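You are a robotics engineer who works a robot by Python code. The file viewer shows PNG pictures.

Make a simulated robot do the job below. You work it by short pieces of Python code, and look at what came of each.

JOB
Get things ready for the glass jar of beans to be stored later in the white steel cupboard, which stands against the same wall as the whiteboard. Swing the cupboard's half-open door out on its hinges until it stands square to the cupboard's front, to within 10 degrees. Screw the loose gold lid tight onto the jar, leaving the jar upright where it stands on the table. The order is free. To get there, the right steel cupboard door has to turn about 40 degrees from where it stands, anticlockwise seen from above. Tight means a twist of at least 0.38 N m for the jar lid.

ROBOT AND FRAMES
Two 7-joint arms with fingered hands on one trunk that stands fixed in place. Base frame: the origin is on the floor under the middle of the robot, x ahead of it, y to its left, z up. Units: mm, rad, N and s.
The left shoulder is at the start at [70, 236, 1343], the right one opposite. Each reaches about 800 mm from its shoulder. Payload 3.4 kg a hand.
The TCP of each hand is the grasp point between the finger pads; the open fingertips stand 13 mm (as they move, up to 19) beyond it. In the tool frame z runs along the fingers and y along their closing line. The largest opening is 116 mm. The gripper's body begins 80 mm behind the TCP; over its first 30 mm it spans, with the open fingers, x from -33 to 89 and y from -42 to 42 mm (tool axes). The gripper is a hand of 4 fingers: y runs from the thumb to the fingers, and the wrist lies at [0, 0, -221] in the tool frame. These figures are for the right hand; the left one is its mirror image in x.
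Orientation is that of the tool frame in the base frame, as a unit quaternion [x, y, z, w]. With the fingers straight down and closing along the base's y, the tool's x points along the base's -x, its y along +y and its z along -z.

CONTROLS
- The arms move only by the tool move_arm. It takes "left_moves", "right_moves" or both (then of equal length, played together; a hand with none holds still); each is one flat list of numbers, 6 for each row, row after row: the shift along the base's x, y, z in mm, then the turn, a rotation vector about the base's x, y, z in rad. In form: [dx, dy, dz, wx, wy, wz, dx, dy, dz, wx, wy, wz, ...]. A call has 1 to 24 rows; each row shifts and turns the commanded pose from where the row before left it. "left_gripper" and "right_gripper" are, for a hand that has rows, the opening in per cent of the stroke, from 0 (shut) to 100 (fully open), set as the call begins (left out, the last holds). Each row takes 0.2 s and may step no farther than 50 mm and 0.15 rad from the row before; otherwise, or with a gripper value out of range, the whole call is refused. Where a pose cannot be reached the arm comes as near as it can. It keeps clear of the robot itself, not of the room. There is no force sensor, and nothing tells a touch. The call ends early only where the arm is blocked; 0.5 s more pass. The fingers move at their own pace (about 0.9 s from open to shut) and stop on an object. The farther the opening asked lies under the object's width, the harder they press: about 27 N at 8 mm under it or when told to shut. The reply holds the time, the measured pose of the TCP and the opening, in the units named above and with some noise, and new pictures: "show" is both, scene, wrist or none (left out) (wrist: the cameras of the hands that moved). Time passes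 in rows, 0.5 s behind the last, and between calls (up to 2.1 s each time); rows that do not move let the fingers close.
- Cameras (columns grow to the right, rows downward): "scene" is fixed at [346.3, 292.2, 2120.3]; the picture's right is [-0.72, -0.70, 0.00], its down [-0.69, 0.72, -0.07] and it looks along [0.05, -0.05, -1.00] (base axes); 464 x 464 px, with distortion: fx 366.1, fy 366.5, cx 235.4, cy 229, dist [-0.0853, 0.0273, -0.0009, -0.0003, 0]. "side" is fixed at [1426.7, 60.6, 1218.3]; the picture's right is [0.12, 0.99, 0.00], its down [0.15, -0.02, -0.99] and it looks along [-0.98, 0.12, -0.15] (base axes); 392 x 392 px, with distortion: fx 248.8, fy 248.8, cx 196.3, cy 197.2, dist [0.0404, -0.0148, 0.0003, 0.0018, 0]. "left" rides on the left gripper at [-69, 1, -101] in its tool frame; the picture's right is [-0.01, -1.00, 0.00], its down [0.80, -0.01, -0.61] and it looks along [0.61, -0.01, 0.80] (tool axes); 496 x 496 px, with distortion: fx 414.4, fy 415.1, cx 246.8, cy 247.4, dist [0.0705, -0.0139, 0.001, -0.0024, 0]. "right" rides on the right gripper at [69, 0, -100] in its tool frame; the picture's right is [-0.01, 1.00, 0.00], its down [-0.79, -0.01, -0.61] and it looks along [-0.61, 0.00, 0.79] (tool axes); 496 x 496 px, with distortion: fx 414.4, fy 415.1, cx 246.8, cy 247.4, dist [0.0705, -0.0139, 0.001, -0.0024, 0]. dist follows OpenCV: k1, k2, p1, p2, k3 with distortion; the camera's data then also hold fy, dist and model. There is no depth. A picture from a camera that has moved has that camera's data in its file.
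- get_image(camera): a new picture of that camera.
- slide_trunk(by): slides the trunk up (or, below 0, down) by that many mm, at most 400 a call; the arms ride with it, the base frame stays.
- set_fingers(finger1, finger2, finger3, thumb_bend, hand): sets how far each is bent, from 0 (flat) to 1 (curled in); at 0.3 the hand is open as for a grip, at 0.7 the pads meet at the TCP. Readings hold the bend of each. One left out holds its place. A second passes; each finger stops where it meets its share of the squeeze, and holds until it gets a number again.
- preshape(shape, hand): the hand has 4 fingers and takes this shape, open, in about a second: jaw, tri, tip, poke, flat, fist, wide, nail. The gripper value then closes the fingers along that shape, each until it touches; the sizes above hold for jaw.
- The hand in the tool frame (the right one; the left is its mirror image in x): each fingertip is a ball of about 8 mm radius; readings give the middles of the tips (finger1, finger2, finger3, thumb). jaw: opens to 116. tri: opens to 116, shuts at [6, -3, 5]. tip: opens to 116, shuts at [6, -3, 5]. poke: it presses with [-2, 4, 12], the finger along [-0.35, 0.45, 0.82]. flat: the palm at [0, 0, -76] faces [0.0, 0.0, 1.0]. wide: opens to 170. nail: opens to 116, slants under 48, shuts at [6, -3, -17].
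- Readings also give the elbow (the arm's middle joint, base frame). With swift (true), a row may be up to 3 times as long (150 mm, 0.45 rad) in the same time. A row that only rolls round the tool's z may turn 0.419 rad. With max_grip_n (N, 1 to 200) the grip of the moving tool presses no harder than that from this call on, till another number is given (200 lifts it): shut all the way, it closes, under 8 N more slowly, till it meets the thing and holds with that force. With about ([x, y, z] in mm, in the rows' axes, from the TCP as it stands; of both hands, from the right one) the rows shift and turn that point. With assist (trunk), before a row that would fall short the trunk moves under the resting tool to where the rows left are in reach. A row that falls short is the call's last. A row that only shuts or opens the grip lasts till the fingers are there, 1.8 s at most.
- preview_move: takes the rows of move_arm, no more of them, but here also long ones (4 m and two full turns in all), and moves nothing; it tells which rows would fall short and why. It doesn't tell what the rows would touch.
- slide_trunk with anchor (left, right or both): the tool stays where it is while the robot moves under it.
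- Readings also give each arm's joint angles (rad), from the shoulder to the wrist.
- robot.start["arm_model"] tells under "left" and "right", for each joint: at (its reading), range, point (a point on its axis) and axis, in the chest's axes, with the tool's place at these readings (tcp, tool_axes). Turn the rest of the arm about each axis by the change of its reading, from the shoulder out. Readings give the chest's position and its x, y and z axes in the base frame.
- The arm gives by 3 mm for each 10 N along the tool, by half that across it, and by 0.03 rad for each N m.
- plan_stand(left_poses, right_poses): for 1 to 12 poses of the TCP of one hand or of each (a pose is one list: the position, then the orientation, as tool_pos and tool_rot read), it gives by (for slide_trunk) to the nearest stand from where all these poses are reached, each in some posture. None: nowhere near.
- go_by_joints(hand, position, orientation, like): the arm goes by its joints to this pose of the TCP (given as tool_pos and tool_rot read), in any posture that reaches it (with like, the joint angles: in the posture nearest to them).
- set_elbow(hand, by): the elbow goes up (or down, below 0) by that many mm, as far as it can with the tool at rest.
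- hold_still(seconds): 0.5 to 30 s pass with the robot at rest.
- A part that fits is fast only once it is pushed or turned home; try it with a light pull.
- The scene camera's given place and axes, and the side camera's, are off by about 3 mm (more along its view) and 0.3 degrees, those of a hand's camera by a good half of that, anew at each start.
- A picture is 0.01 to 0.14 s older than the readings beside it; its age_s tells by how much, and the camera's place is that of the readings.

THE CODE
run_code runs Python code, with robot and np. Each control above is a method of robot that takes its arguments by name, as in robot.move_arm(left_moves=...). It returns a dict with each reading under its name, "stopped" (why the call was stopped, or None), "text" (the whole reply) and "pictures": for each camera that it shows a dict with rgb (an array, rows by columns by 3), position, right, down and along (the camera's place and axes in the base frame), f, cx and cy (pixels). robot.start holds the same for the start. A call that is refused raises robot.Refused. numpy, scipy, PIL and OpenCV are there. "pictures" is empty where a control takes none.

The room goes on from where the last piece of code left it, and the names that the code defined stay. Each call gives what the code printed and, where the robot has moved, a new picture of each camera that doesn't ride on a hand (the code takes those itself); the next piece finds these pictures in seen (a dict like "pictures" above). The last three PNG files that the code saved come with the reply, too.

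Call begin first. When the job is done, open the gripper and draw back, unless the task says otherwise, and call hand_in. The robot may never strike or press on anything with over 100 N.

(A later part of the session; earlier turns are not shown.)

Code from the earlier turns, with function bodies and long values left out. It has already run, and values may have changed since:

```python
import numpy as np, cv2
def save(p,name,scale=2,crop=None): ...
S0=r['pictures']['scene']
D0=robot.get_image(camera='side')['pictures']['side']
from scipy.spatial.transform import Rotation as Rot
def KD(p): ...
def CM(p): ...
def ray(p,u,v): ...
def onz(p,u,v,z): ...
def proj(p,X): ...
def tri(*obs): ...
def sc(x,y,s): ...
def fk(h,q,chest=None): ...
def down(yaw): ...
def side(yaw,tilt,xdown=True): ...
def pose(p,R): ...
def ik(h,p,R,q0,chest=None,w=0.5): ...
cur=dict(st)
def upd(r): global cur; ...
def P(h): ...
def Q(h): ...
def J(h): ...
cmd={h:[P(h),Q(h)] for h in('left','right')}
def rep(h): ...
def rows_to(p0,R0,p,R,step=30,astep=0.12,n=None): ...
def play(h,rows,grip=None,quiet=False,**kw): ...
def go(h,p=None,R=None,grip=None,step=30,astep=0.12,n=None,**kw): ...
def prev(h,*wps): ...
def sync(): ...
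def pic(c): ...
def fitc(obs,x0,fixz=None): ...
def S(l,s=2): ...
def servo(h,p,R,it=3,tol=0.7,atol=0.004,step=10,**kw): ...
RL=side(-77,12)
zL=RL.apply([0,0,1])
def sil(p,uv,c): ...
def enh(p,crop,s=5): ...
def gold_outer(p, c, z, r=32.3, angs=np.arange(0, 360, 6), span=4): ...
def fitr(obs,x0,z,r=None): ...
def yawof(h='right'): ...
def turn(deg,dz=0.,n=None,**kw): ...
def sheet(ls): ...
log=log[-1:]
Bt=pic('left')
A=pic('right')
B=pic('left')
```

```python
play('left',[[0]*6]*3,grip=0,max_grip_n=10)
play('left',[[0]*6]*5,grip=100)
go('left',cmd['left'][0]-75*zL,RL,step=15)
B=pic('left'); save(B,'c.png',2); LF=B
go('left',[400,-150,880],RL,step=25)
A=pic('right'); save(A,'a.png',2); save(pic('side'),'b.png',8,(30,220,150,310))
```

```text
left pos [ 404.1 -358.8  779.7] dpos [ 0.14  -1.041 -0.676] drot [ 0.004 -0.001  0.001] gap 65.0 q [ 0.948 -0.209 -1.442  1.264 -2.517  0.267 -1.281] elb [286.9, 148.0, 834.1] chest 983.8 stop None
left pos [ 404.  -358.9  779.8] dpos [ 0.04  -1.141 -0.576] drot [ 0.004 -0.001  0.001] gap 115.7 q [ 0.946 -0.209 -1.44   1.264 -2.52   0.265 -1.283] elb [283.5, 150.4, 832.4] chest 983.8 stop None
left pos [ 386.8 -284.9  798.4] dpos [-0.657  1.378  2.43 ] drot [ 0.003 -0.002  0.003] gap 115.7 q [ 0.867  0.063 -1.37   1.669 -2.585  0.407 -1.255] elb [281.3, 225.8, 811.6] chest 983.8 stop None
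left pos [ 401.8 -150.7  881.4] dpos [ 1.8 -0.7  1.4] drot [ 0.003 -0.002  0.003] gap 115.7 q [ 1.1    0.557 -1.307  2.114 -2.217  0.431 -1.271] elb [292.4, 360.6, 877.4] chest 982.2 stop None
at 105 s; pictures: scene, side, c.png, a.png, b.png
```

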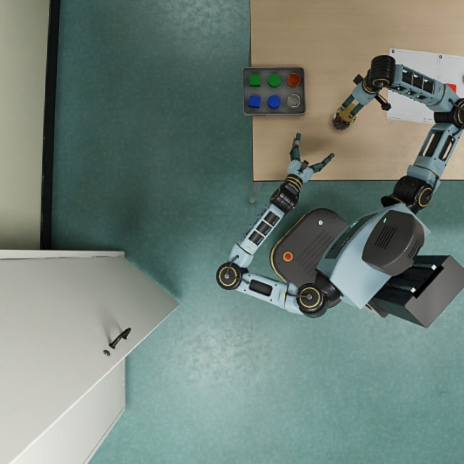

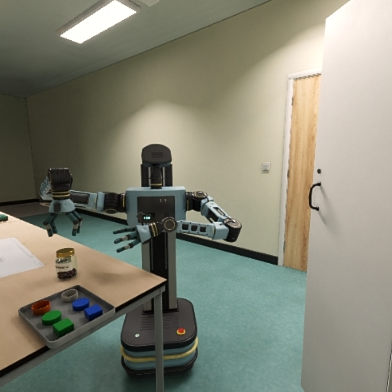

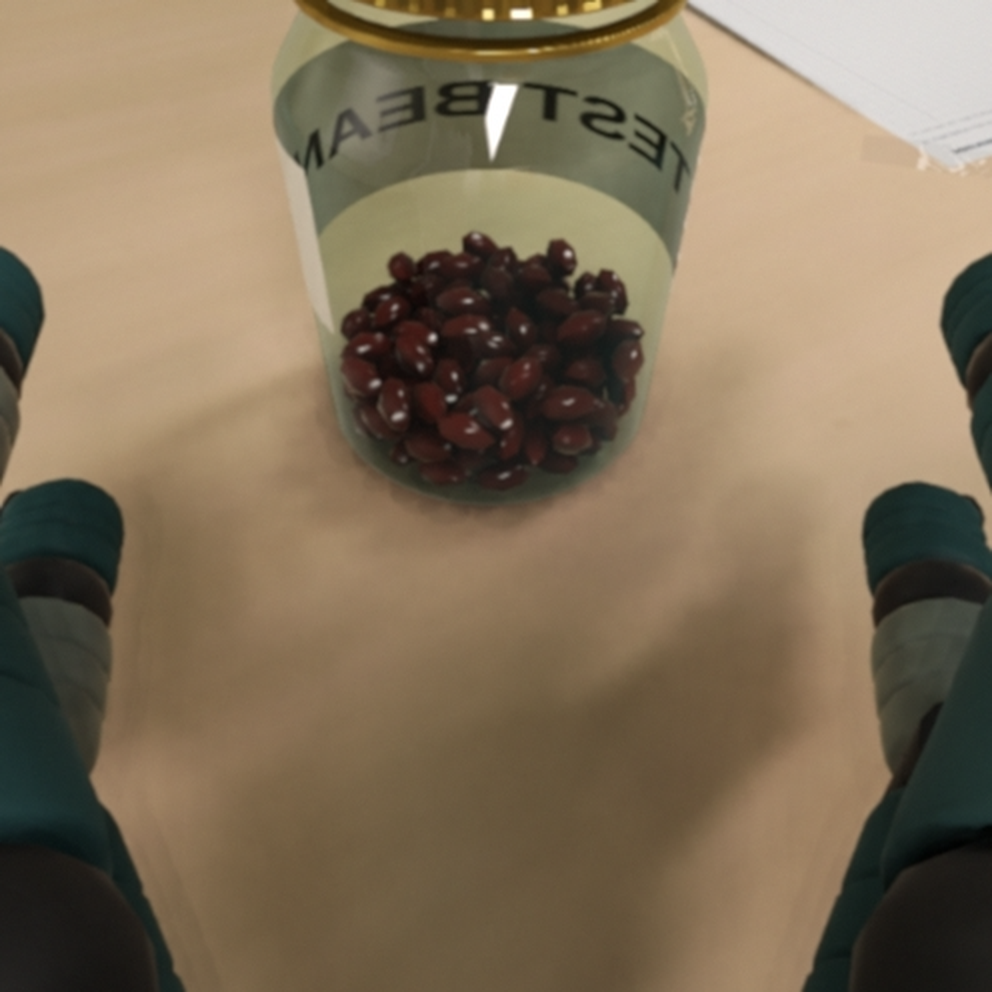

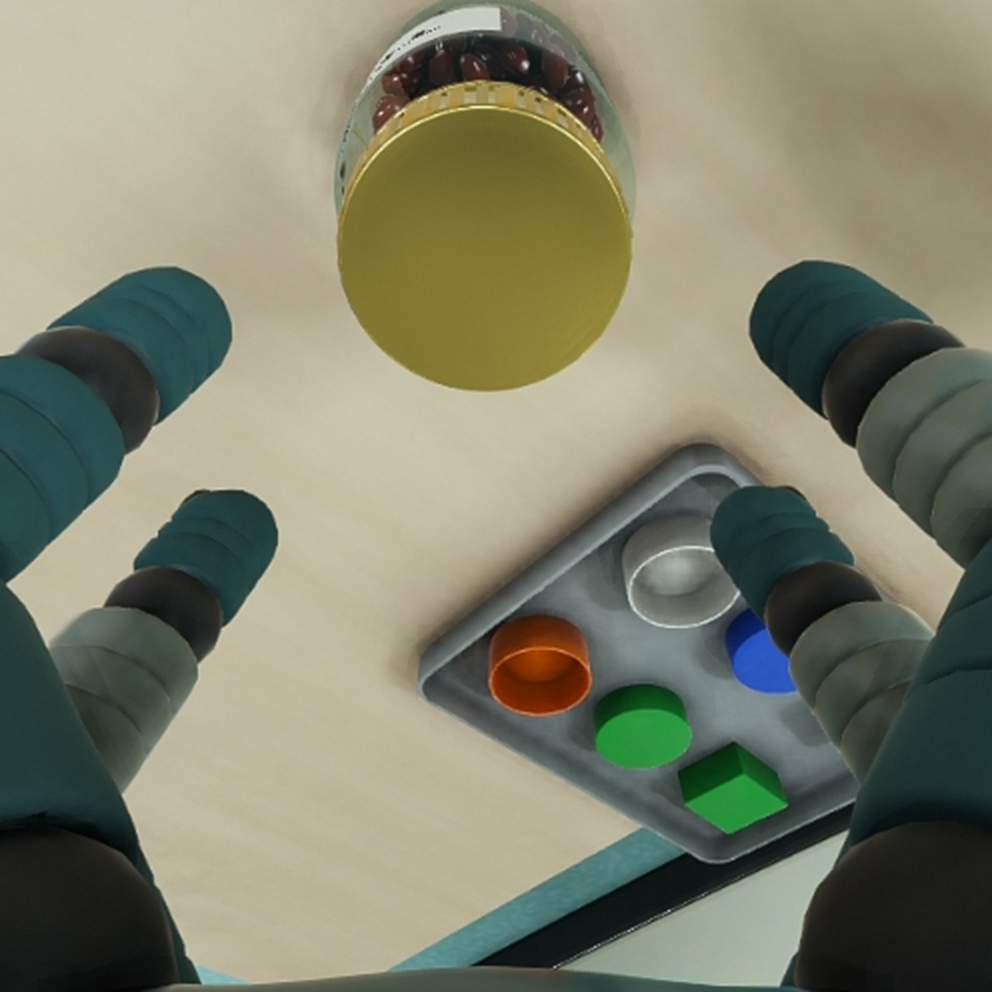

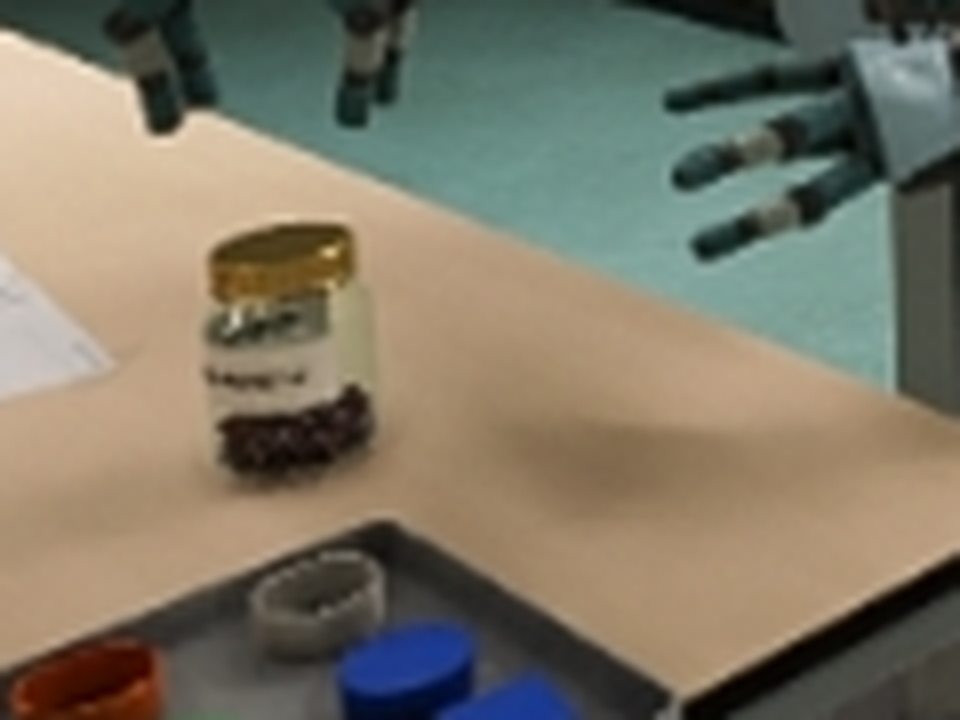

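```python
r=upd(robot.slide_trunk(by=270)); sync(); rep('left'); rep('right')
ch=cur['chest position']
H=np.array([785,745,0.]); hp=np.array([416,682,1053.])
def rz(p,deg): return H+Rot.from_euler('z',deg,degrees=True).apply(np.array(p)-H)
for cz in (1250,1180):
 for y0,y1,t in ((80,105,0),(80,105,15),(75,115,10)):
  for q0 in ([0.5,0.3,0,1.7,0,0.5,0],):
    q0=np.array(q0)
    for s in (0,.5,1):
        q,e,pts=ik('left',rz(hp,41*s),side(y0+(y1-y0)*s,t),q0,[4,1,cz]); q0=q; print(cz,y0,y1,t,s,q,round(e,1),pts[3],pts[5])
```

```text
left pos [ 402.9 -149.4 1151.3] dpos [0. 0. 0.] drot [0. 0. 0.] gap 115.7 q [ 1.11   0.559 -1.312  2.114 -2.217  0.429 -1.264] elb [294.4, 359.2, 1147.8] chest 1251.2 stop None
right pos [ 404.3 -352.9 1196.4] dpos [0. 0. 0.] drot [0. 0. 0.] gap 68.9 q [ 2.231  1.297 -1.785  1.873 -1.269  1.915  2.215] elb [155.0, -490.2, 1309.8] chest 1251.2 stop None
1250 80 105 0 0 [ 0.853 -0.316  1.414  1.666  0.447  0.095  0.234] 0.0 [ 275.912  177.53  1077.656] [ 377.445  463.98  1053.   ]
1250 80 105 0 0.5 [ 0.564 -0.381  0.792  1.521  1.009  0.919 -0.145] 0.0 [ 227.317  152.692 1040.662] [ 470.985  335.569 1052.992]
1250 80 105 0 1 [ 0.994 -0.189  0.727  0.563  0.886  1.639  0.153] 0.0 [ 310.28   202.735 1120.794] [ 605.024  241.478 1053.008]
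1250 80 105 15 0 [ 0.343  0.037  0.752  1.756  2.194  0.905 -0.914] 0.0 [ 182.201  265.379 1001.293] [ 378.787  471.398 1110.282]
1250 80 105 15 0.5 [ 0.445 -0.127  0.449  1.63   1.686  1.281 -0.529] 0.0 [ 211.414  213.425 1015.717] [ 470.66   343.101 1110.292]
1250 80 105 15 1 [ 0.899 -0.126  0.335  0.829  1.483  1.701 -0.083] 0.0 [ 300.674  210.517 1102.885] [ 603.083  248.766 1110.302]
1250 75 115 10 0 [ 0.164  0.134  0.673  1.791  2.28   0.862 -0.796] 0.0 [136.676 289.971 989.423] [ 359.488  471.407 1091.423]
1250 75 115 10 0.5 [ 0.406 -0.018  0.337  1.553  1.679  1.383 -0.411] 0.0 [ 203.69   240.281 1010.29 ] [ 480.332  339.543 1091.437]
1250 75 115 10 1 [1.196 0.004 0.297 0.199 1.548 1.869 0.256] 8.4 [ 334.788  244.79  1176.848] [ 628.397  255.303 1095.284]
1180 80 105 0 0 [ 0.347  0.027  0.737  1.802  1.975  0.738 -0.795] 0.0 [183.583 262.389 931.577] [ 377.475  463.974 1052.977]
1180 80 105 0 0.5 [ 0.446 -0.116  0.41   1.659  1.462  1.194 -0.485] 0.0 [212.053 215.312 945.934] [ 470.988  335.567 1052.989]
1180 80 105 0 1 [ 0.909 -0.123  0.29   0.844  1.247  1.699 -0.148] 0.0 [ 302.261  210.019 1035.48 ] [ 605.037  241.48  1052.997]
1180 80 105 15 0 [ 0.466  0.072  0.737  1.844  2.25   1.023 -1.113] 0.0 [211.672 274.548 948.144] [ 378.794  471.397 1110.283]
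1180 80 105 15 0.5 [ 0.542 -0.089  0.405  1.719  1.721  1.36  -0.718] 0.0 [234.2   222.415 960.331] [ 470.666  343.101 1110.29 ]
1180 80 105 15 1 [ 0.948 -0.12   0.271  0.966  1.491  1.745 -0.273] 0.0 [ 307.807  210.365 1044.696] [ 603.089  248.766 1110.297]
1180 75 115 10 0 [ 0.265  0.187  0.668  1.895  2.388  0.999 -1.004] 0.0 [161.931 303.852 930.606] [ 359.495  471.405 1091.424]
1180 75 115 10 0.5 [ 0.486  0.041  0.283  1.658  1.737  1.464 -0.603] 0.0 [222.481 254.783 952.529] [ 480.337  339.543 1091.434]
1180 75 115 10 1 [1.21  0.002 0.181 0.392 1.58  1.936 0.037] 0.0 [ 336.035  241.073 1111.072] [ 639.856  257.702 1091.453]
at 109 s; pictures: scene, side
```

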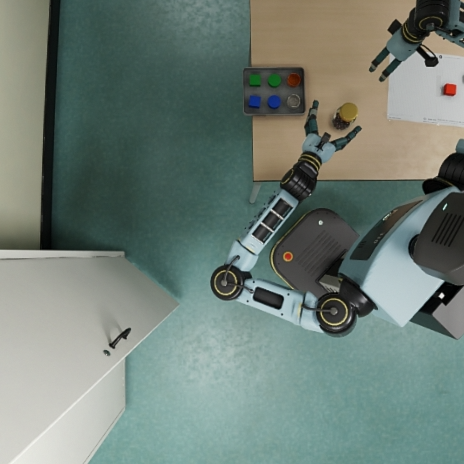

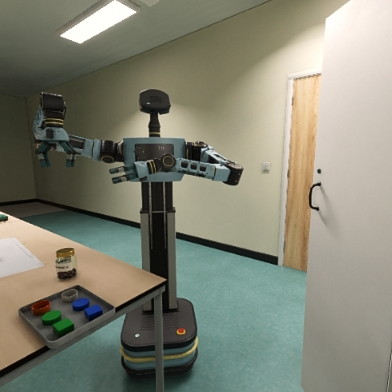

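```python
T=12
RA=side(80,T); zA=RA.apply([0,0,1])
wp=[([560,50,1130],side(-40,T)),([620,250,1110],side(0,T)),([550,450,1090],side(45,T)),(hp-110*zA,RA),(hp,RA)]+[(rz(hp,41*s),side(80+25*s,T)) for s in (.25,.5,.75,1)]
prev('left',*wp)
for q0 in ([0.34,0.04,0.75,1.76,2.19,0.9,-0.9],[0.34,0.04,0.75,1.76,-0.95,-0.9,2.23]):
    q,e,pts=ik('left',hp-110*zA,RA,np.array(q0),ch); print(q,e,pts[3],pts[5])
```

```text
left hand would fall short: row 2, 3, 4, 5, 6, 7, 8, 9 (row 2: joint 5 at its end (1 is at the shoulder); short by 70.0 mm and 0.227 rad; another posture of the arm reaches the last pose; with assist the robot looks for a place from which the rows are in reach)
left fingertips at the last pose, as now bent (base frame): [[481.0, 447.0, 1071.0], [483.0, 439.0, 1034.0], [611.0, 474.0, 1034.0], [608.0, 481.0, 1070.0]]
[ 0.19  -0.21   0.562  2.073  1.979  0.999 -0.857] 0.0007351135067001698 [143.808 191.959 990.686] [ 359.623  362.776 1121.888]
[ 0.191 -0.212  0.563  2.073 -1.164 -0.997  2.283] 0.0007497247667101222 [144.104 191.534 990.84 ] [ 359.635  362.788 1121.948]
at 109 s; pictures: scene, side
```

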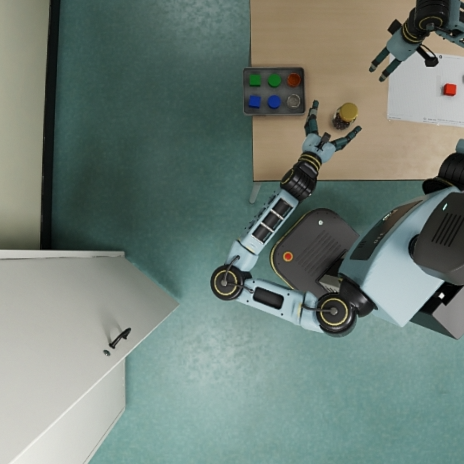

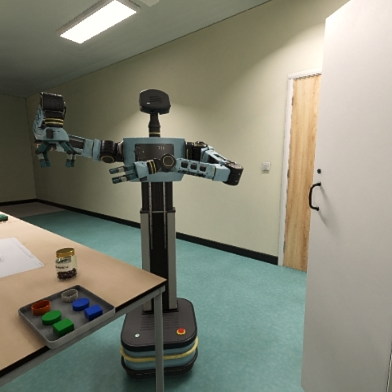

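```python
p1=np.array([560,420,1110.]); R1=side(45,T)
qt,e,pts=ik('left',p1,R1,np.array([0.3,0.1,0.45,2.0,2.3,0.8,-1.0]),ch); print(qt,e)
ok=e<1
for s in np.linspace(0,1,9):
    p,M,pts=fk('left',J('left')*(1-s)+qt*s,ch); print(round(s,2),p,pts[3],pts[5])
    if max(p[1],pts[3][1],pts[5][1])>560 or p[2]<920: ok=False
print(ok)
if ok:
    r=upd(robot.go_by_joints(hand='left',position=list(p1),orientation=list(R1.as_quat()),like=[float(v) for v in qt])); sync(); rep('left')
    prev('left',*wp[3:])
```

```text
[ 0.225 -0.133  0.177  2.033  2.321  0.989 -1.087] 0.0005068109068225033
0.0 [ 398.909 -150.504 1152.873] [ 292.588  355.559 1149.49 ] [ 349.297   60.173 1199.491]
0.12 [ 348.824 -165.602 1202.093] [ 289.965  335.475 1124.813] [ 352.254   54.523 1225.591]
0.25 [ 303.615 -150.679 1285.287] [ 282.725  315.604 1100.371] [ 359.745   60.241 1248.114]
0.38 [ 288.972  -88.087 1385.758] [ 271.053  296.065 1076.821] [ 371.608   77.077 1263.647]
0.5 [ 320.087   25.124 1464.9  ] [ 255.199  276.902 1054.777] [ 386.372  103.958 1268.914]
0.62 [ 390.355  169.199 1480.396] [ 235.466  258.099 1034.828] [ 401.286  139.054 1261.328]
0.75 [ 472.972  306.163 1411.059] [ 212.214  239.586 1017.552] [ 412.568  179.901 1239.511]
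0.88 [ 535.862  396.577 1272.19 ] [ 185.879  221.256 1003.524] [ 415.856  223.579 1203.709]
1.0 [ 560.  420. 1110.] [156.988 202.985 993.316] [ 406.807  266.92  1156.016]
True
left pos [ 559.7  419.7 1110. ] dpos [0. 0. 0.] drot [0. 0. 0.] gap 115.7 q [ 0.33   0.826 -0.414  2.051  2.751  1.515 -0.335] elb [157.8, 429.2, 1078.9] chest 1253.9 stop None
every row is in reach
left fingertips at the last pose, as now bent (base frame): [[482.0, 447.0, 1071.0], [484.0, 439.0, 1033.0], [612.0, 474.0, 1033.0], [610.0, 481.0, 1070.0]]
at 114 s; pictures: scene, side
```

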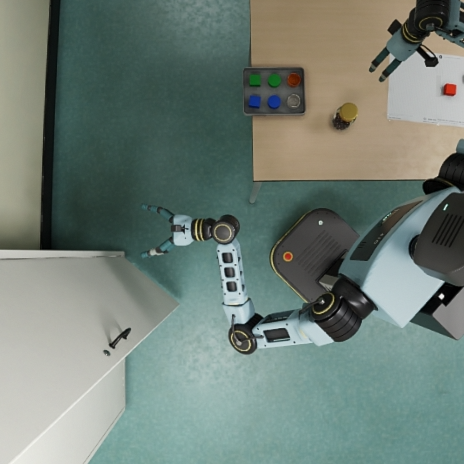

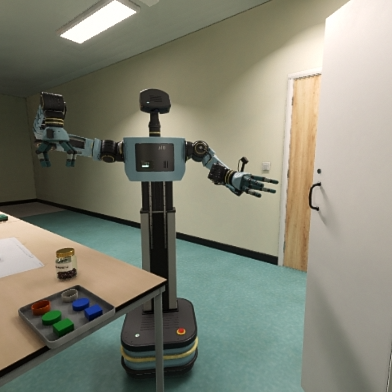

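```python
HA0=pic('left'); save(HA0,'b.png',2)
go('left',[490,560,1140],side(95,0))
HA=pic('left')
go('left',[385,570,1140],side(72,0))
HB=pic('left')
save(HA,'a.png',2); save(HB,'c.png',2)
```

```text
left pos [ 489.5  559.1 1137.8] dpos [-0.5 -0.9 -2.2] drot [ 0.005 -0.001  0.002] gap 115.7 q [ 0.51   0.485 -0.169  1.496  2.033  1.766 -0.367] elb [214.3, 358.6, 1057.5] chest 1253.9 stop None
left pos [ 384.3  569.2 1140.1] dpos [-0.7 -0.8  0.1] drot [ 0.001  0.003 -0.002] gap 115.7 q [-0.311  0.637  0.291  2.271  2.361  1.489 -0.407] elb [28.6, 405.4, 1042.8] chest 1253.9 stop None
at 117 s; pictures: scene, side, b.png, a.png, c.png
```

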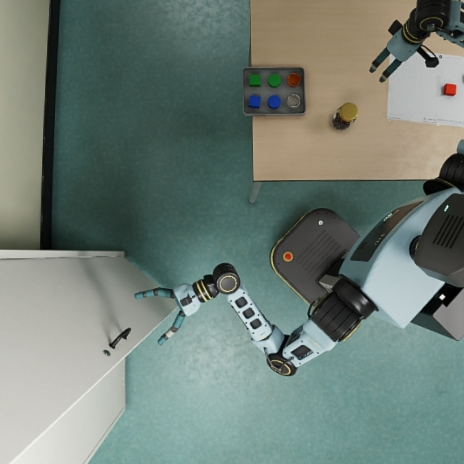

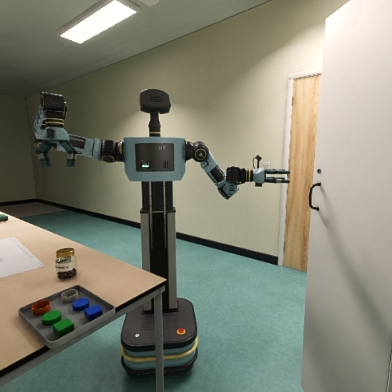

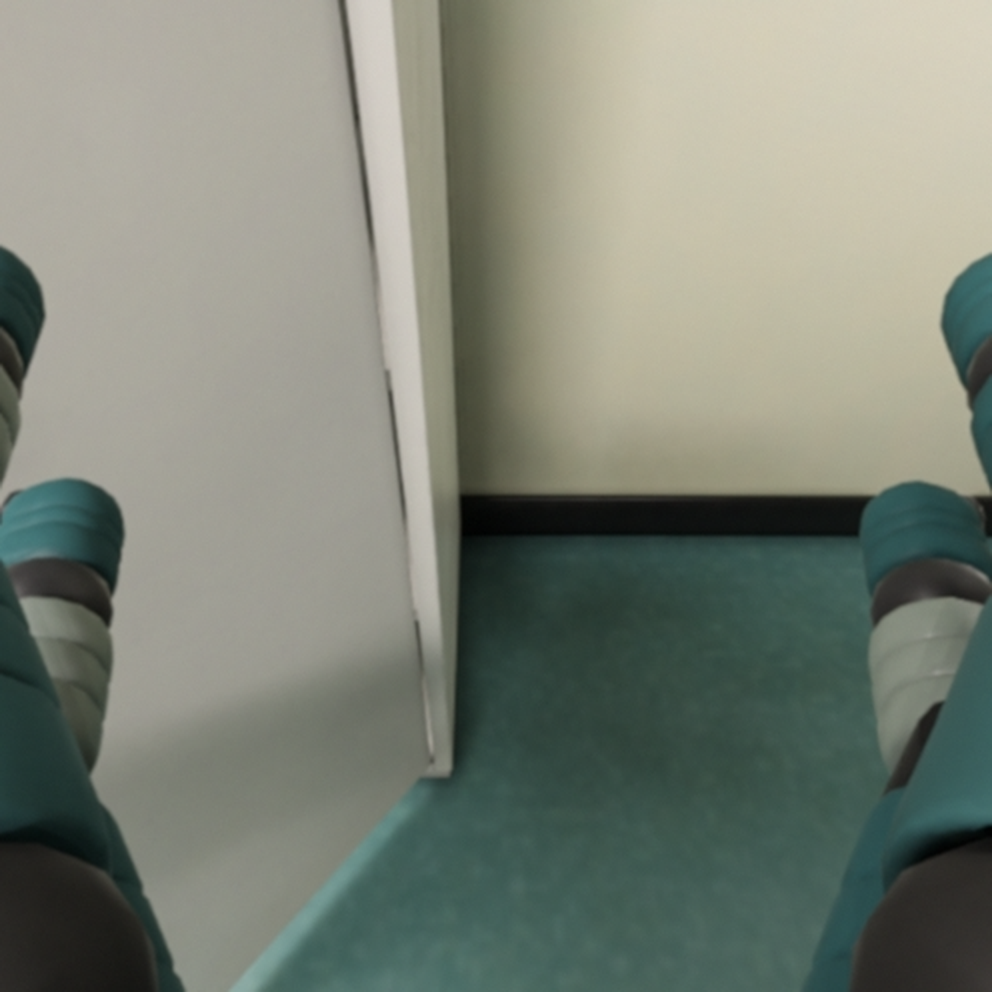

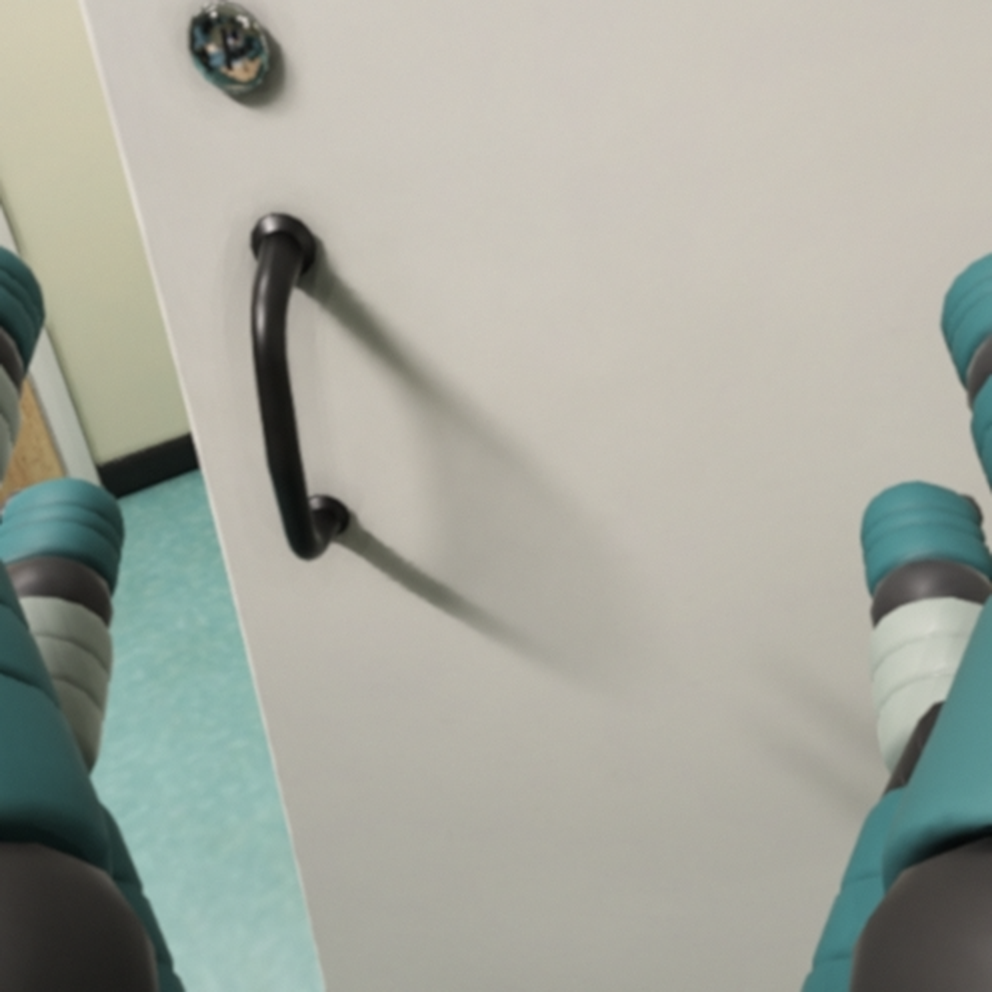

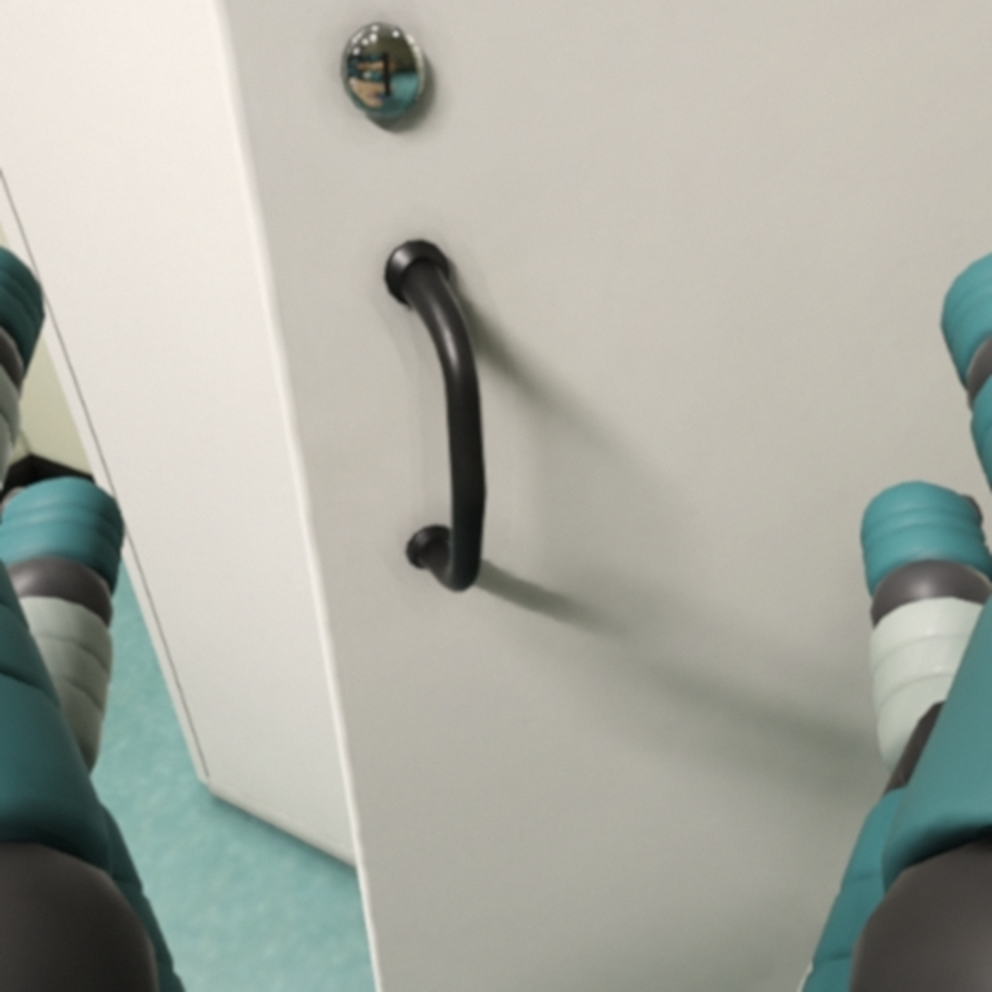

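```python
def t2(a,b): return tri((HA,*sc(*a,2)),(HB,*sc(*b,2)))
print('top base',t2((284,246),(418,273))); print('bot base',t2((326,517),(431,548))); print('lock',t2((230,48),(384,72)))
def vline(*obs):
    A=[];b=[]
    for p,u,v in obs:
        o,d=ray(p,u,v); n=np.array([-d[1],d[0]]); n/=np.linalg.norm(n); A.append(n); b.append(n@o[:2])
    x=np.linalg.lstsq(np.array(A),np.array(b),rcond=None)[0]
    zs=[]
    for p,u,v in obs:
        o,d=ray(p,u,v); zs.append(round(float(o[2]+d[2]*np.linalg.norm(x-o[:2])/np.linalg.norm(d[:2]))))
    return x,np.array(A)@x-b,zs
print('bar',vline((HA,*sc(284,455,2)),(HB,*sc(468,490,2))))
print('bar',vline((HA,*sc(274,390,2)),(HB,*sc(464,420,2))))
print('edge',vline((HA,*sc(200,450,2)),(HA,*sc(322,980,2)),(HB,*sc(300,450,2)),(HB,*sc(380,980,2))))
print('hinge',vline((HA0,*sc(343,10,2)),(HA0,*sc(389,380,2)),(HA0,*sc(416,622,2)),(S0,*sc(100,142,5)+np.array([0,230])),(S0,*sc(600,130,5)+np.array([0,230])),(D0,*sc(1168,1130,3))))
print('corner',onz(HA0,*sc(451,777,2),0)); print('wall',onz(HA0,*sc(470,535,2),0),onz(HA0,*sc(850,537,2),0))
w=onz(HA0,*sc(850,537,2),0)-onz(HA0,*sc(470,535,2),0); print(np.degrees(np.arctan2(w[1],w[0])))
print('door bottom',onz(HA0,*sc(425,770,2),60),onz(HA0,*sc(232,990,2),60))
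```

```text
top base (array([ 408.399,  711.964, 1107.6  ]), [0.1, 0.1])
bot base (array([408.229, 713.763, 995.519]), [0.0, 0.0])
lock (array([ 402.266,  711.308, 1162.443]), [0.0, 0.0])
bar (array([411.721, 672.689]), array([-0., -0.]), [1054, 1052])
bar (array([411.413, 674.67 ]), array([-0., -0.]), [1077, 1077])
edge (array([364.477, 709.116]), array([ 0.684, -0.673,  0.578, -0.589]), [1028, 597, 1053, 673])
hinge (array([786.754, 749.344]), array([-3.626, -3.639, -5.159,  5.268,  6.925,  1.875]), [1026, 774, 431, 1070, 126, 532])
corner [803.458 739.074   0.   ]
wall [1132.131 1040.73     0.   ] [1619.517  553.412    0.   ]
-44.99599751251883
door bottom [769.413 753.043  60.   ] [438.998 719.479  60.   ]
at 117 s; pictures: none, as the robot has not moved
```

```python
H=np.array([783,750,0.]); hp=np.array([411.7,673.5,1052.]); T=6
RA=side(84,T); zA=RA.apply([0,0,1])
prev('left',(hp-70*zA,RA),(hp,RA),*[(rz(hp,39.5*s),side(84+22*s,T)) for s in (.25,.5,.75,1)],(rz(hp,39.5)-70*side(106,T).apply([0,0,1]),side(106,T)))
go('left',hp-70*zA,RA,grip=45,step=20)
servo('left',hp+2*zA,RA,step=10)
B=pic('left'); save(B,'c.png',2); save(pic('side'),'b.png',8,(250,150,360,240))
```

```text
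every row is in reach
left fingertips at the last pose, as now bent (base frame): [[499.0, 376.0, 1078.0], [500.0, 372.0, 1040.0], [627.0, 409.0, 1040.0], [626.0, 413.0, 1077.0]]
left pos [ 405.9  604.9 1059.7] dpos [1.477 0.635 0.383] drot [ 0.005 -0.001  0.005] gap 47.7 q [-0.07   0.565  0.143  1.887  2.276  1.553 -0.272] elb [84.1, 386.6, 1022.5] chest 1253.5 stop None
left pos [ 410.9  675.1 1052.5] dpos [-1.008 -0.378  0.709] drot [-0.005 -0.004 -0.002] gap 51.8 q [-0.047  0.654  0.23   1.7    2.381  1.389 -0.213] elb [89.7, 409.6, 1039.5] chest 1253.8 stop None
at 123 s; pictures: scene, side, c.png, b.png
```

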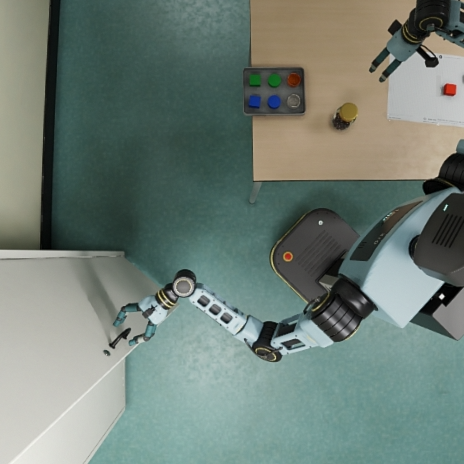

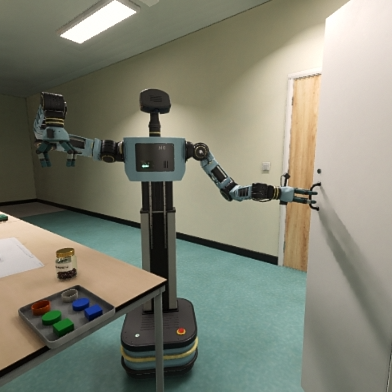

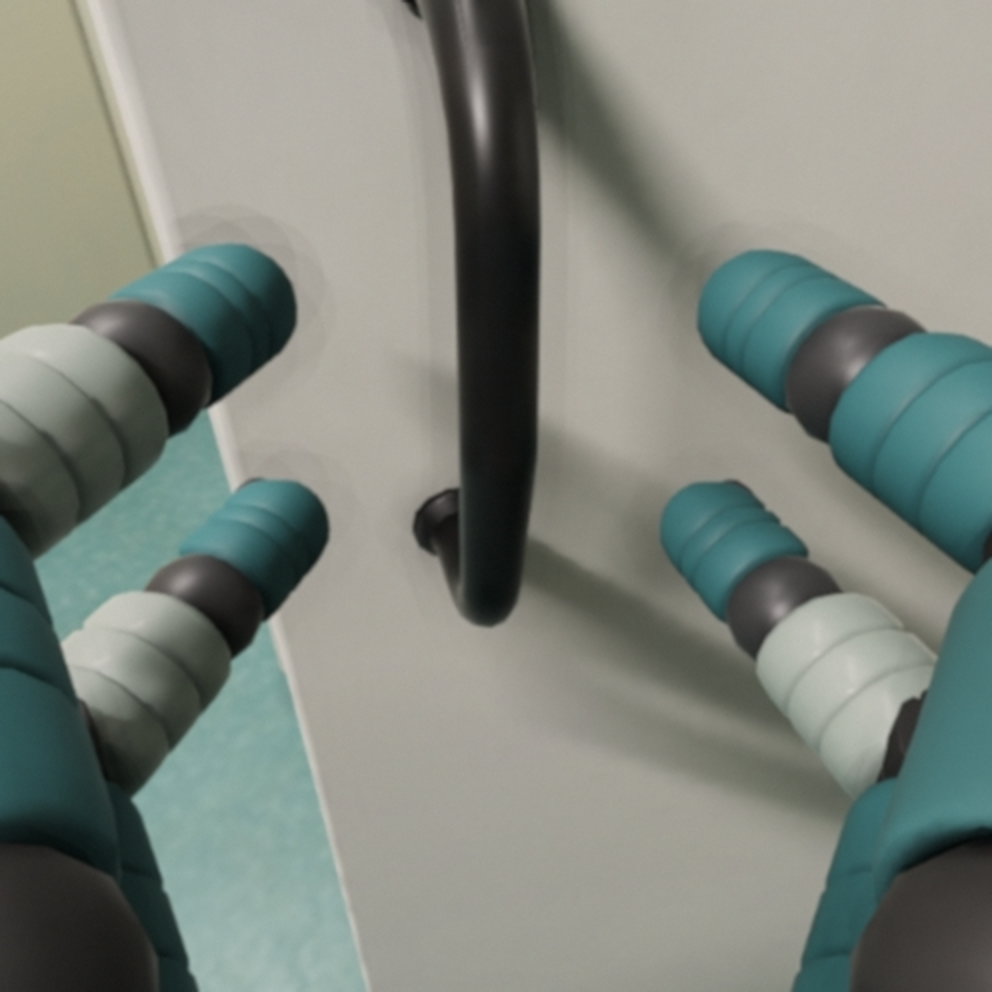

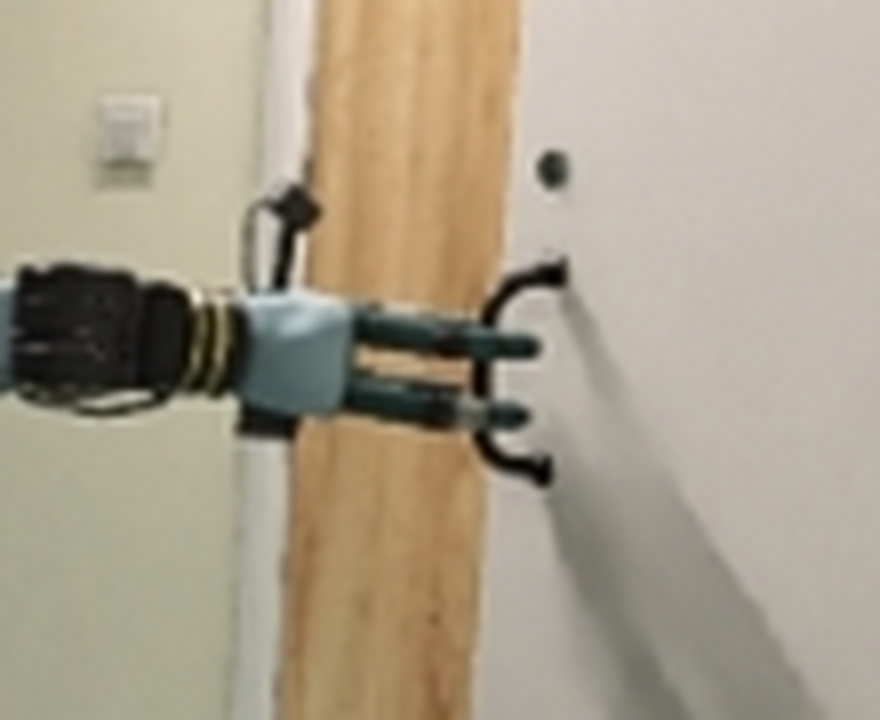

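```python
play('left',[[0]*6]*5,grip=0,max_grip_n=15); print(cur['left_fingertips'])
B0=pic('left')
def dpose(a): 
    R=side(84+22*a/39.5,T); return rz(hp,a)+2*R.apply([0,0,1]),R
def swing(a0,a1,da=1.0):
    n=int(np.ceil(abs(a1-a0)/da)); rows=[]; p0,R0_=dpose(a0)
    for a in np.linspace(a0,a1,n+1)[1:]:
        p,R=dpose(a); rows+=rows_to(p0,R0_,p,R,n=1); p0,R0_=p,R
    return play('left',rows)
swing(0,2,0.5); swing(2,10)
print(cur['left_fingertips'])
B=pic('left'); save(np.hstack([B0['rgb'],B['rgb']]),'c.png',1.4)
```

```text
left pos [ 412.3  674.9 1050.3] dpos [ 0.392 -0.578 -1.491] drot [-0.007 -0.004  0.002] gap 8.3 q [-0.045  0.654  0.232  1.7    2.386  1.391 -0.218] elb [89.1, 407.0, 1038.0] chest 1253.8 stop None
[[-19.4, 9.8, 3.7], [18.7, 9.9, 4.3], [18.9, -10.0, 4.2], [-18.2, -10.7, 4.3]]
left pos [ 413.4  663.9 1052.3] dpos [-1.365  1.33   0.509] drot [-0.005 -0.003  0.002] gap 8.3 q [-0.017  0.634  0.199  1.705  2.353  1.433 -0.223] elb [92.7, 406.5, 1038.0] chest 1253.8 stop None
left pos [ 429.5  613.4 1051.1] dpos [-1.14   1.224 -0.691] drot [-0.005 -0.002  0.004] gap 8.4 q [ 0.122  0.538  0.068  1.681  2.22   1.595 -0.246] elb [126.8, 378.4, 1025.3] chest 1253.9 stop None
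[[-19.4, 9.8, 3.7], [18.7, 9.9, 4.3], [19.2, -11.6, 3.9], [-18.2, -10.7, 4.3]]
at 129 s; pictures: scene, side, c.png
```

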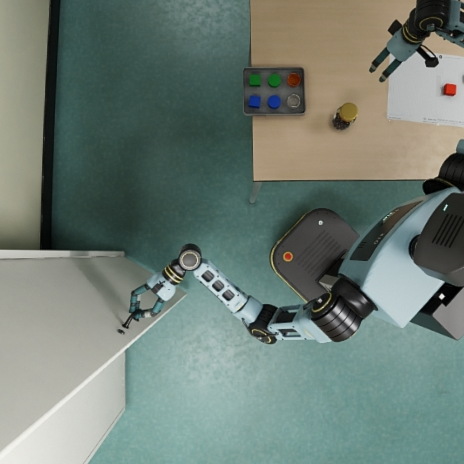

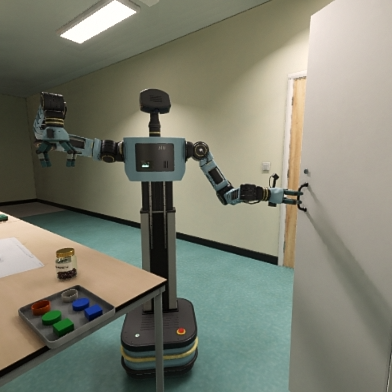

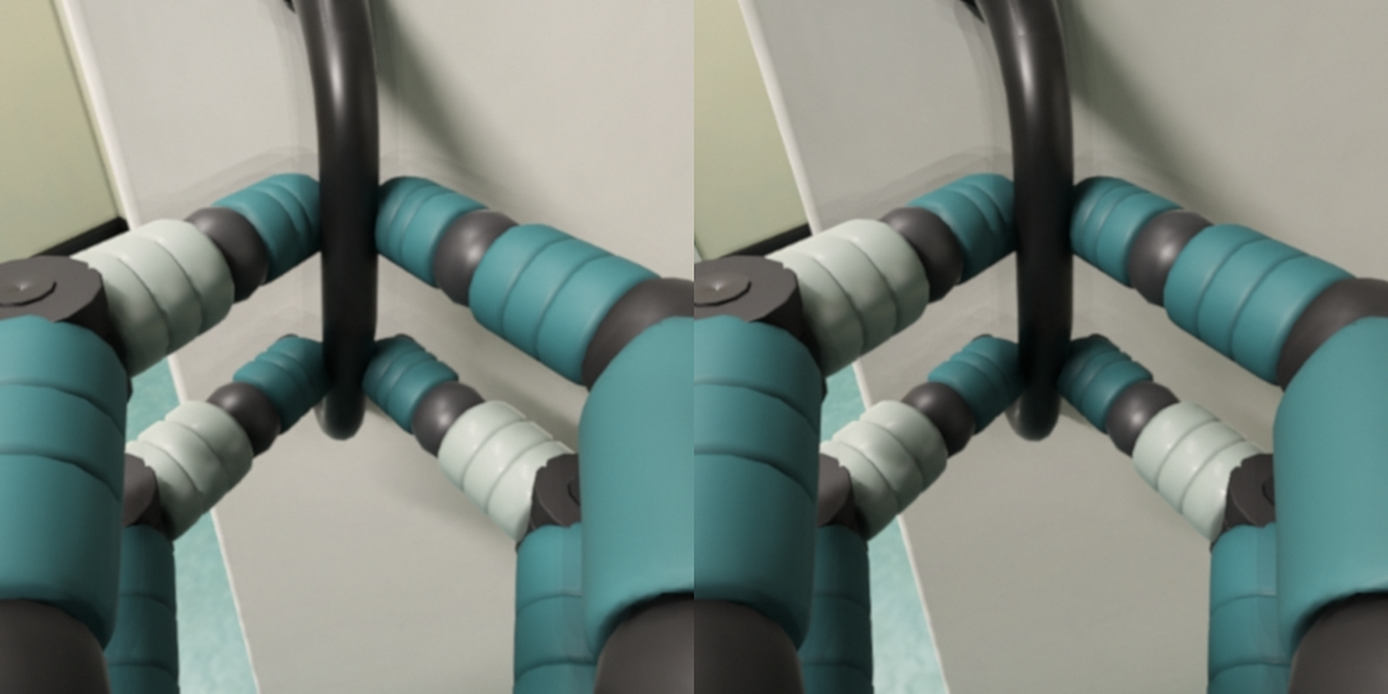

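```python
for a0,a1 in ((10,20),(20,30),(30,38),(38,39.5)):
    r=swing(a0,a1,1.0 if a1<39 else 0.5)
    if r['stopped'] or np.linalg.norm(P('left')-cmd['left'][0])>6 or cur['left_finger_gap']<3: print('halt',a1); break
B=pic('left'); save(B,'c.png',2); SS=pic('scene'); save(SS,'a.png',2.5)
```

```text
left pos [ 458.   554.2 1052.1] dpos [-2.078  1.098  0.309] drot [-0.005 -0.003  0.007] gap 8.3 q [ 0.323  0.417 -0.089  1.539  2.079  1.758 -0.237] elb [177.1, 344.8, 1026.2] chest 1253.4 stop None
left pos [ 497.4  500.2 1051.6] dpos [-1.925  0.147 -0.191] drot [-0.005 -0.003  0.009] gap 8.3 q [ 0.55   0.175 -0.068  1.246  1.826  1.791 -0.197] elb [235.0, 279.1, 1038.6] chest 1253.0 stop None
left pos [ 536.1  462.  1051.9] dpos [-0.889 -1.042  0.109] drot [-0.006 -0.008  0.01 ] gap 8.3 q [ 0.808  0.07  -0.082  0.838  1.777  1.862 -0.033] elb [286.7, 251.5, 1085.8] chest 1252.6 stop None
left pos [ 542.8  455.  1052.3] dpos [-1.808 -1.707  0.509] drot [-0.002 -0.003  0.01 ] gap 8.1 q [ 0.883  0.049 -0.077  0.703  1.773  1.871  0.024] elb [300.0, 247.2, 1103.1] chest 1252.6 stop None
at 137 s; pictures: scene, side, c.png, a.png
```

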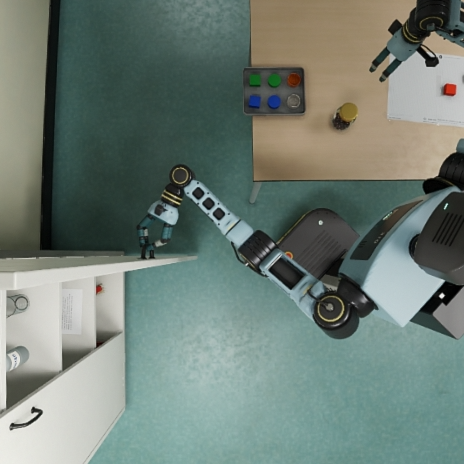

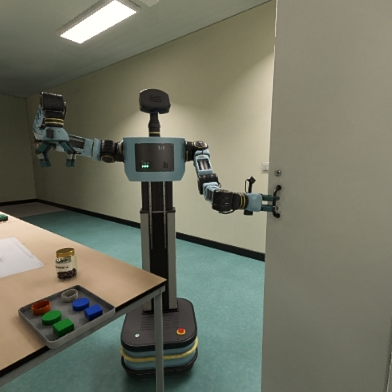

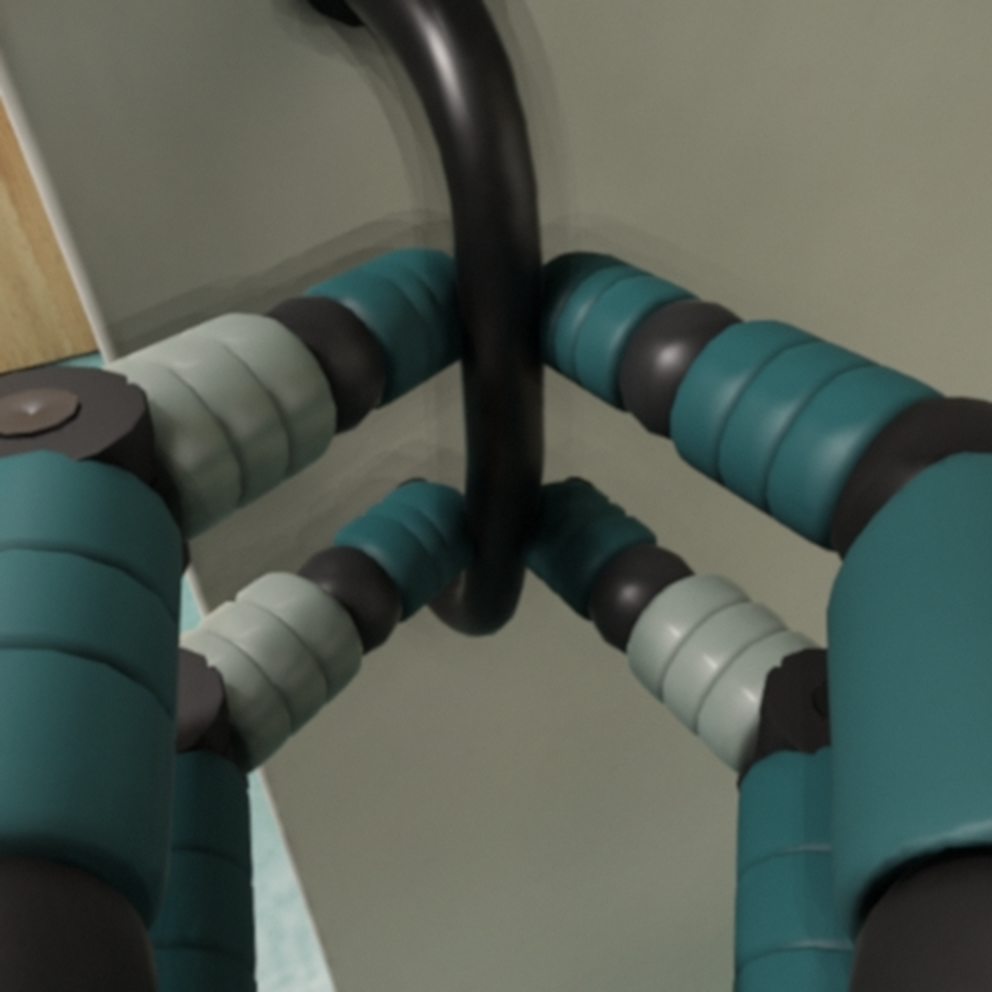

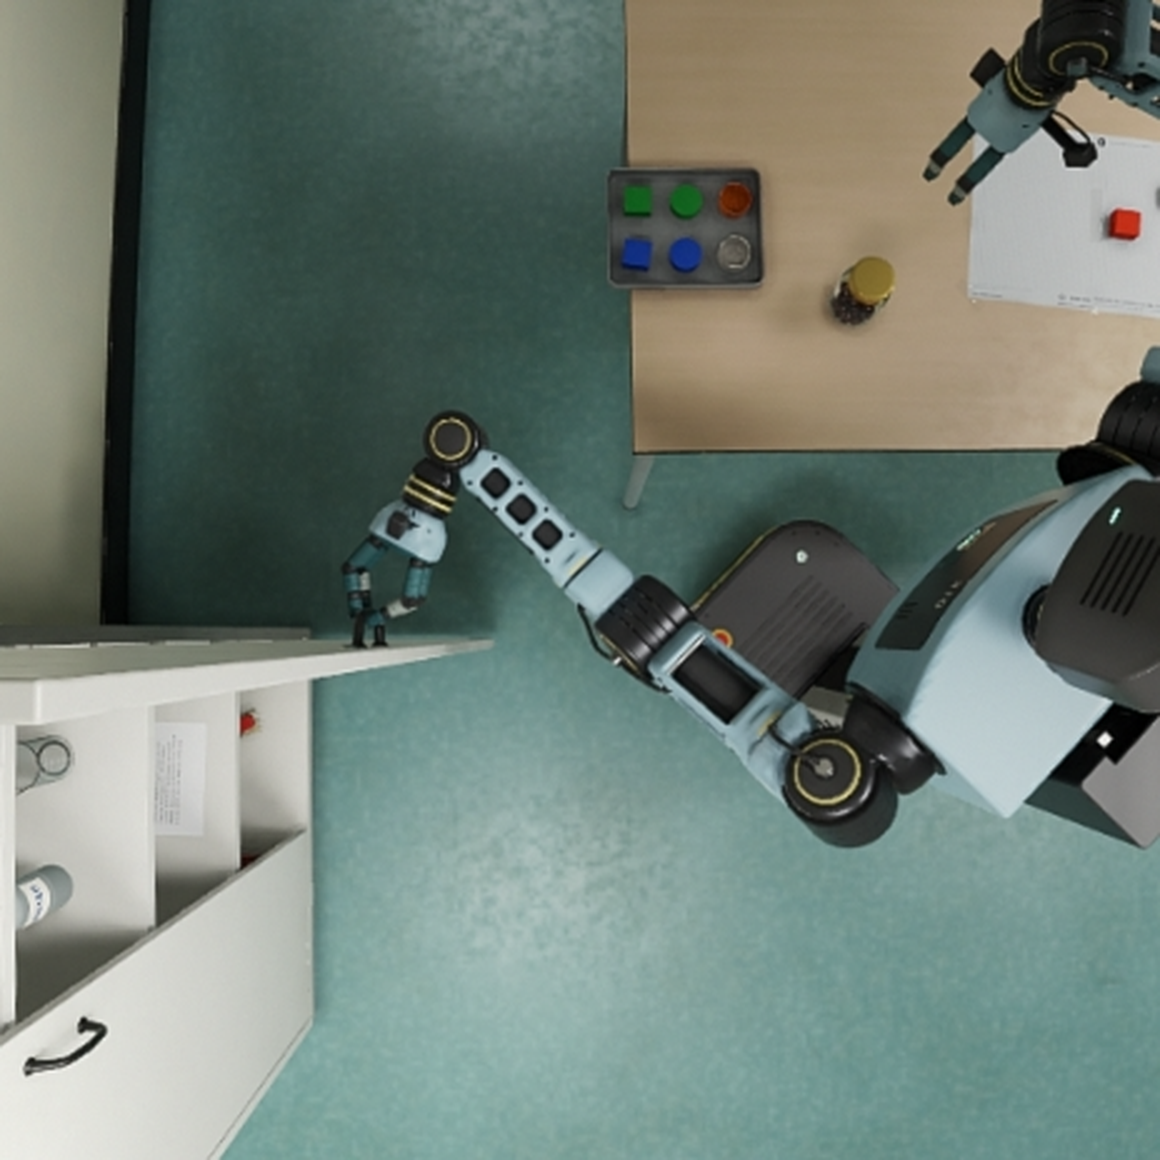

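```python
play('left',[[0]*6]*4,grip=30)
zE=cmd['left'][1].apply([0,0,1])
go('left',cmd['left'][0]-60*zE,None,step=12)
prev('left',([560,280,1080],side(60,T)),([560,150,1120],side(20,T)))
go('left',[560,280,1080],side(60,T),step=20,astep=0.1)
go('left',[570,150,1120],side(20,T),step=25,grip=100,max_grip_n=200)
upd(robot.hold_still(seconds=4))
SS=pic('scene'); DD=pic('side'); save(SS,'a.png',5,(0,225,220,430)); save(DD,'b.png',3)
```

```text
left pos [ 543.6  458.9 1052.2] dpos [-1.008  2.193  0.409] drot [ 0.002 -0.001  0.002] gap 34.3 q [ 0.876  0.056 -0.08   0.716  1.77   1.862  0.017] elb [298.3, 251.2, 1099.6] chest 1253.8 stop None
left pos [ 561.9  401.1 1057.6] dpos [ 0.845  1.753 -0.463] drot [ 0.    -0.005  0.004] gap 34.3 q [ 1.082 -0.07  -0.063  0.356  1.758  1.92   0.188] elb [322.3, 215.2, 1151.7] chest 1253.8 stop None
every row is in reach
left fingertips at the last pose, as now bent (base frame): [[557.0, 177.0, 1139.0], [553.0, 176.0, 1101.0], [571.0, 128.0, 1101.0], [574.0, 130.0, 1138.0]]
left pos [ 561.3  280.1 1078.5] dpos [ 1.3  0.1 -1.5] drot [-0.006 -0.004  0.003] gap 34.2 q [ 0.323 -0.106 -0.356  1.658  1.747  1.487 -0.435] elb [180.3, 195.6, 1004.2] chest 1254.4 stop None
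left pos [ 567.9  149.5 1117.5] dpos [-2.1 -0.5 -2.5] drot [ 0.    -0.001  0.008] gap 116.0 q [ 0.162 -0.01  -0.539  2.049  2.145  1.141 -0.759] elb [140.3, 217.4, 988.4] chest 1254.6 stop None
at 150 s; pictures: scene, side, a.png, b.png
```

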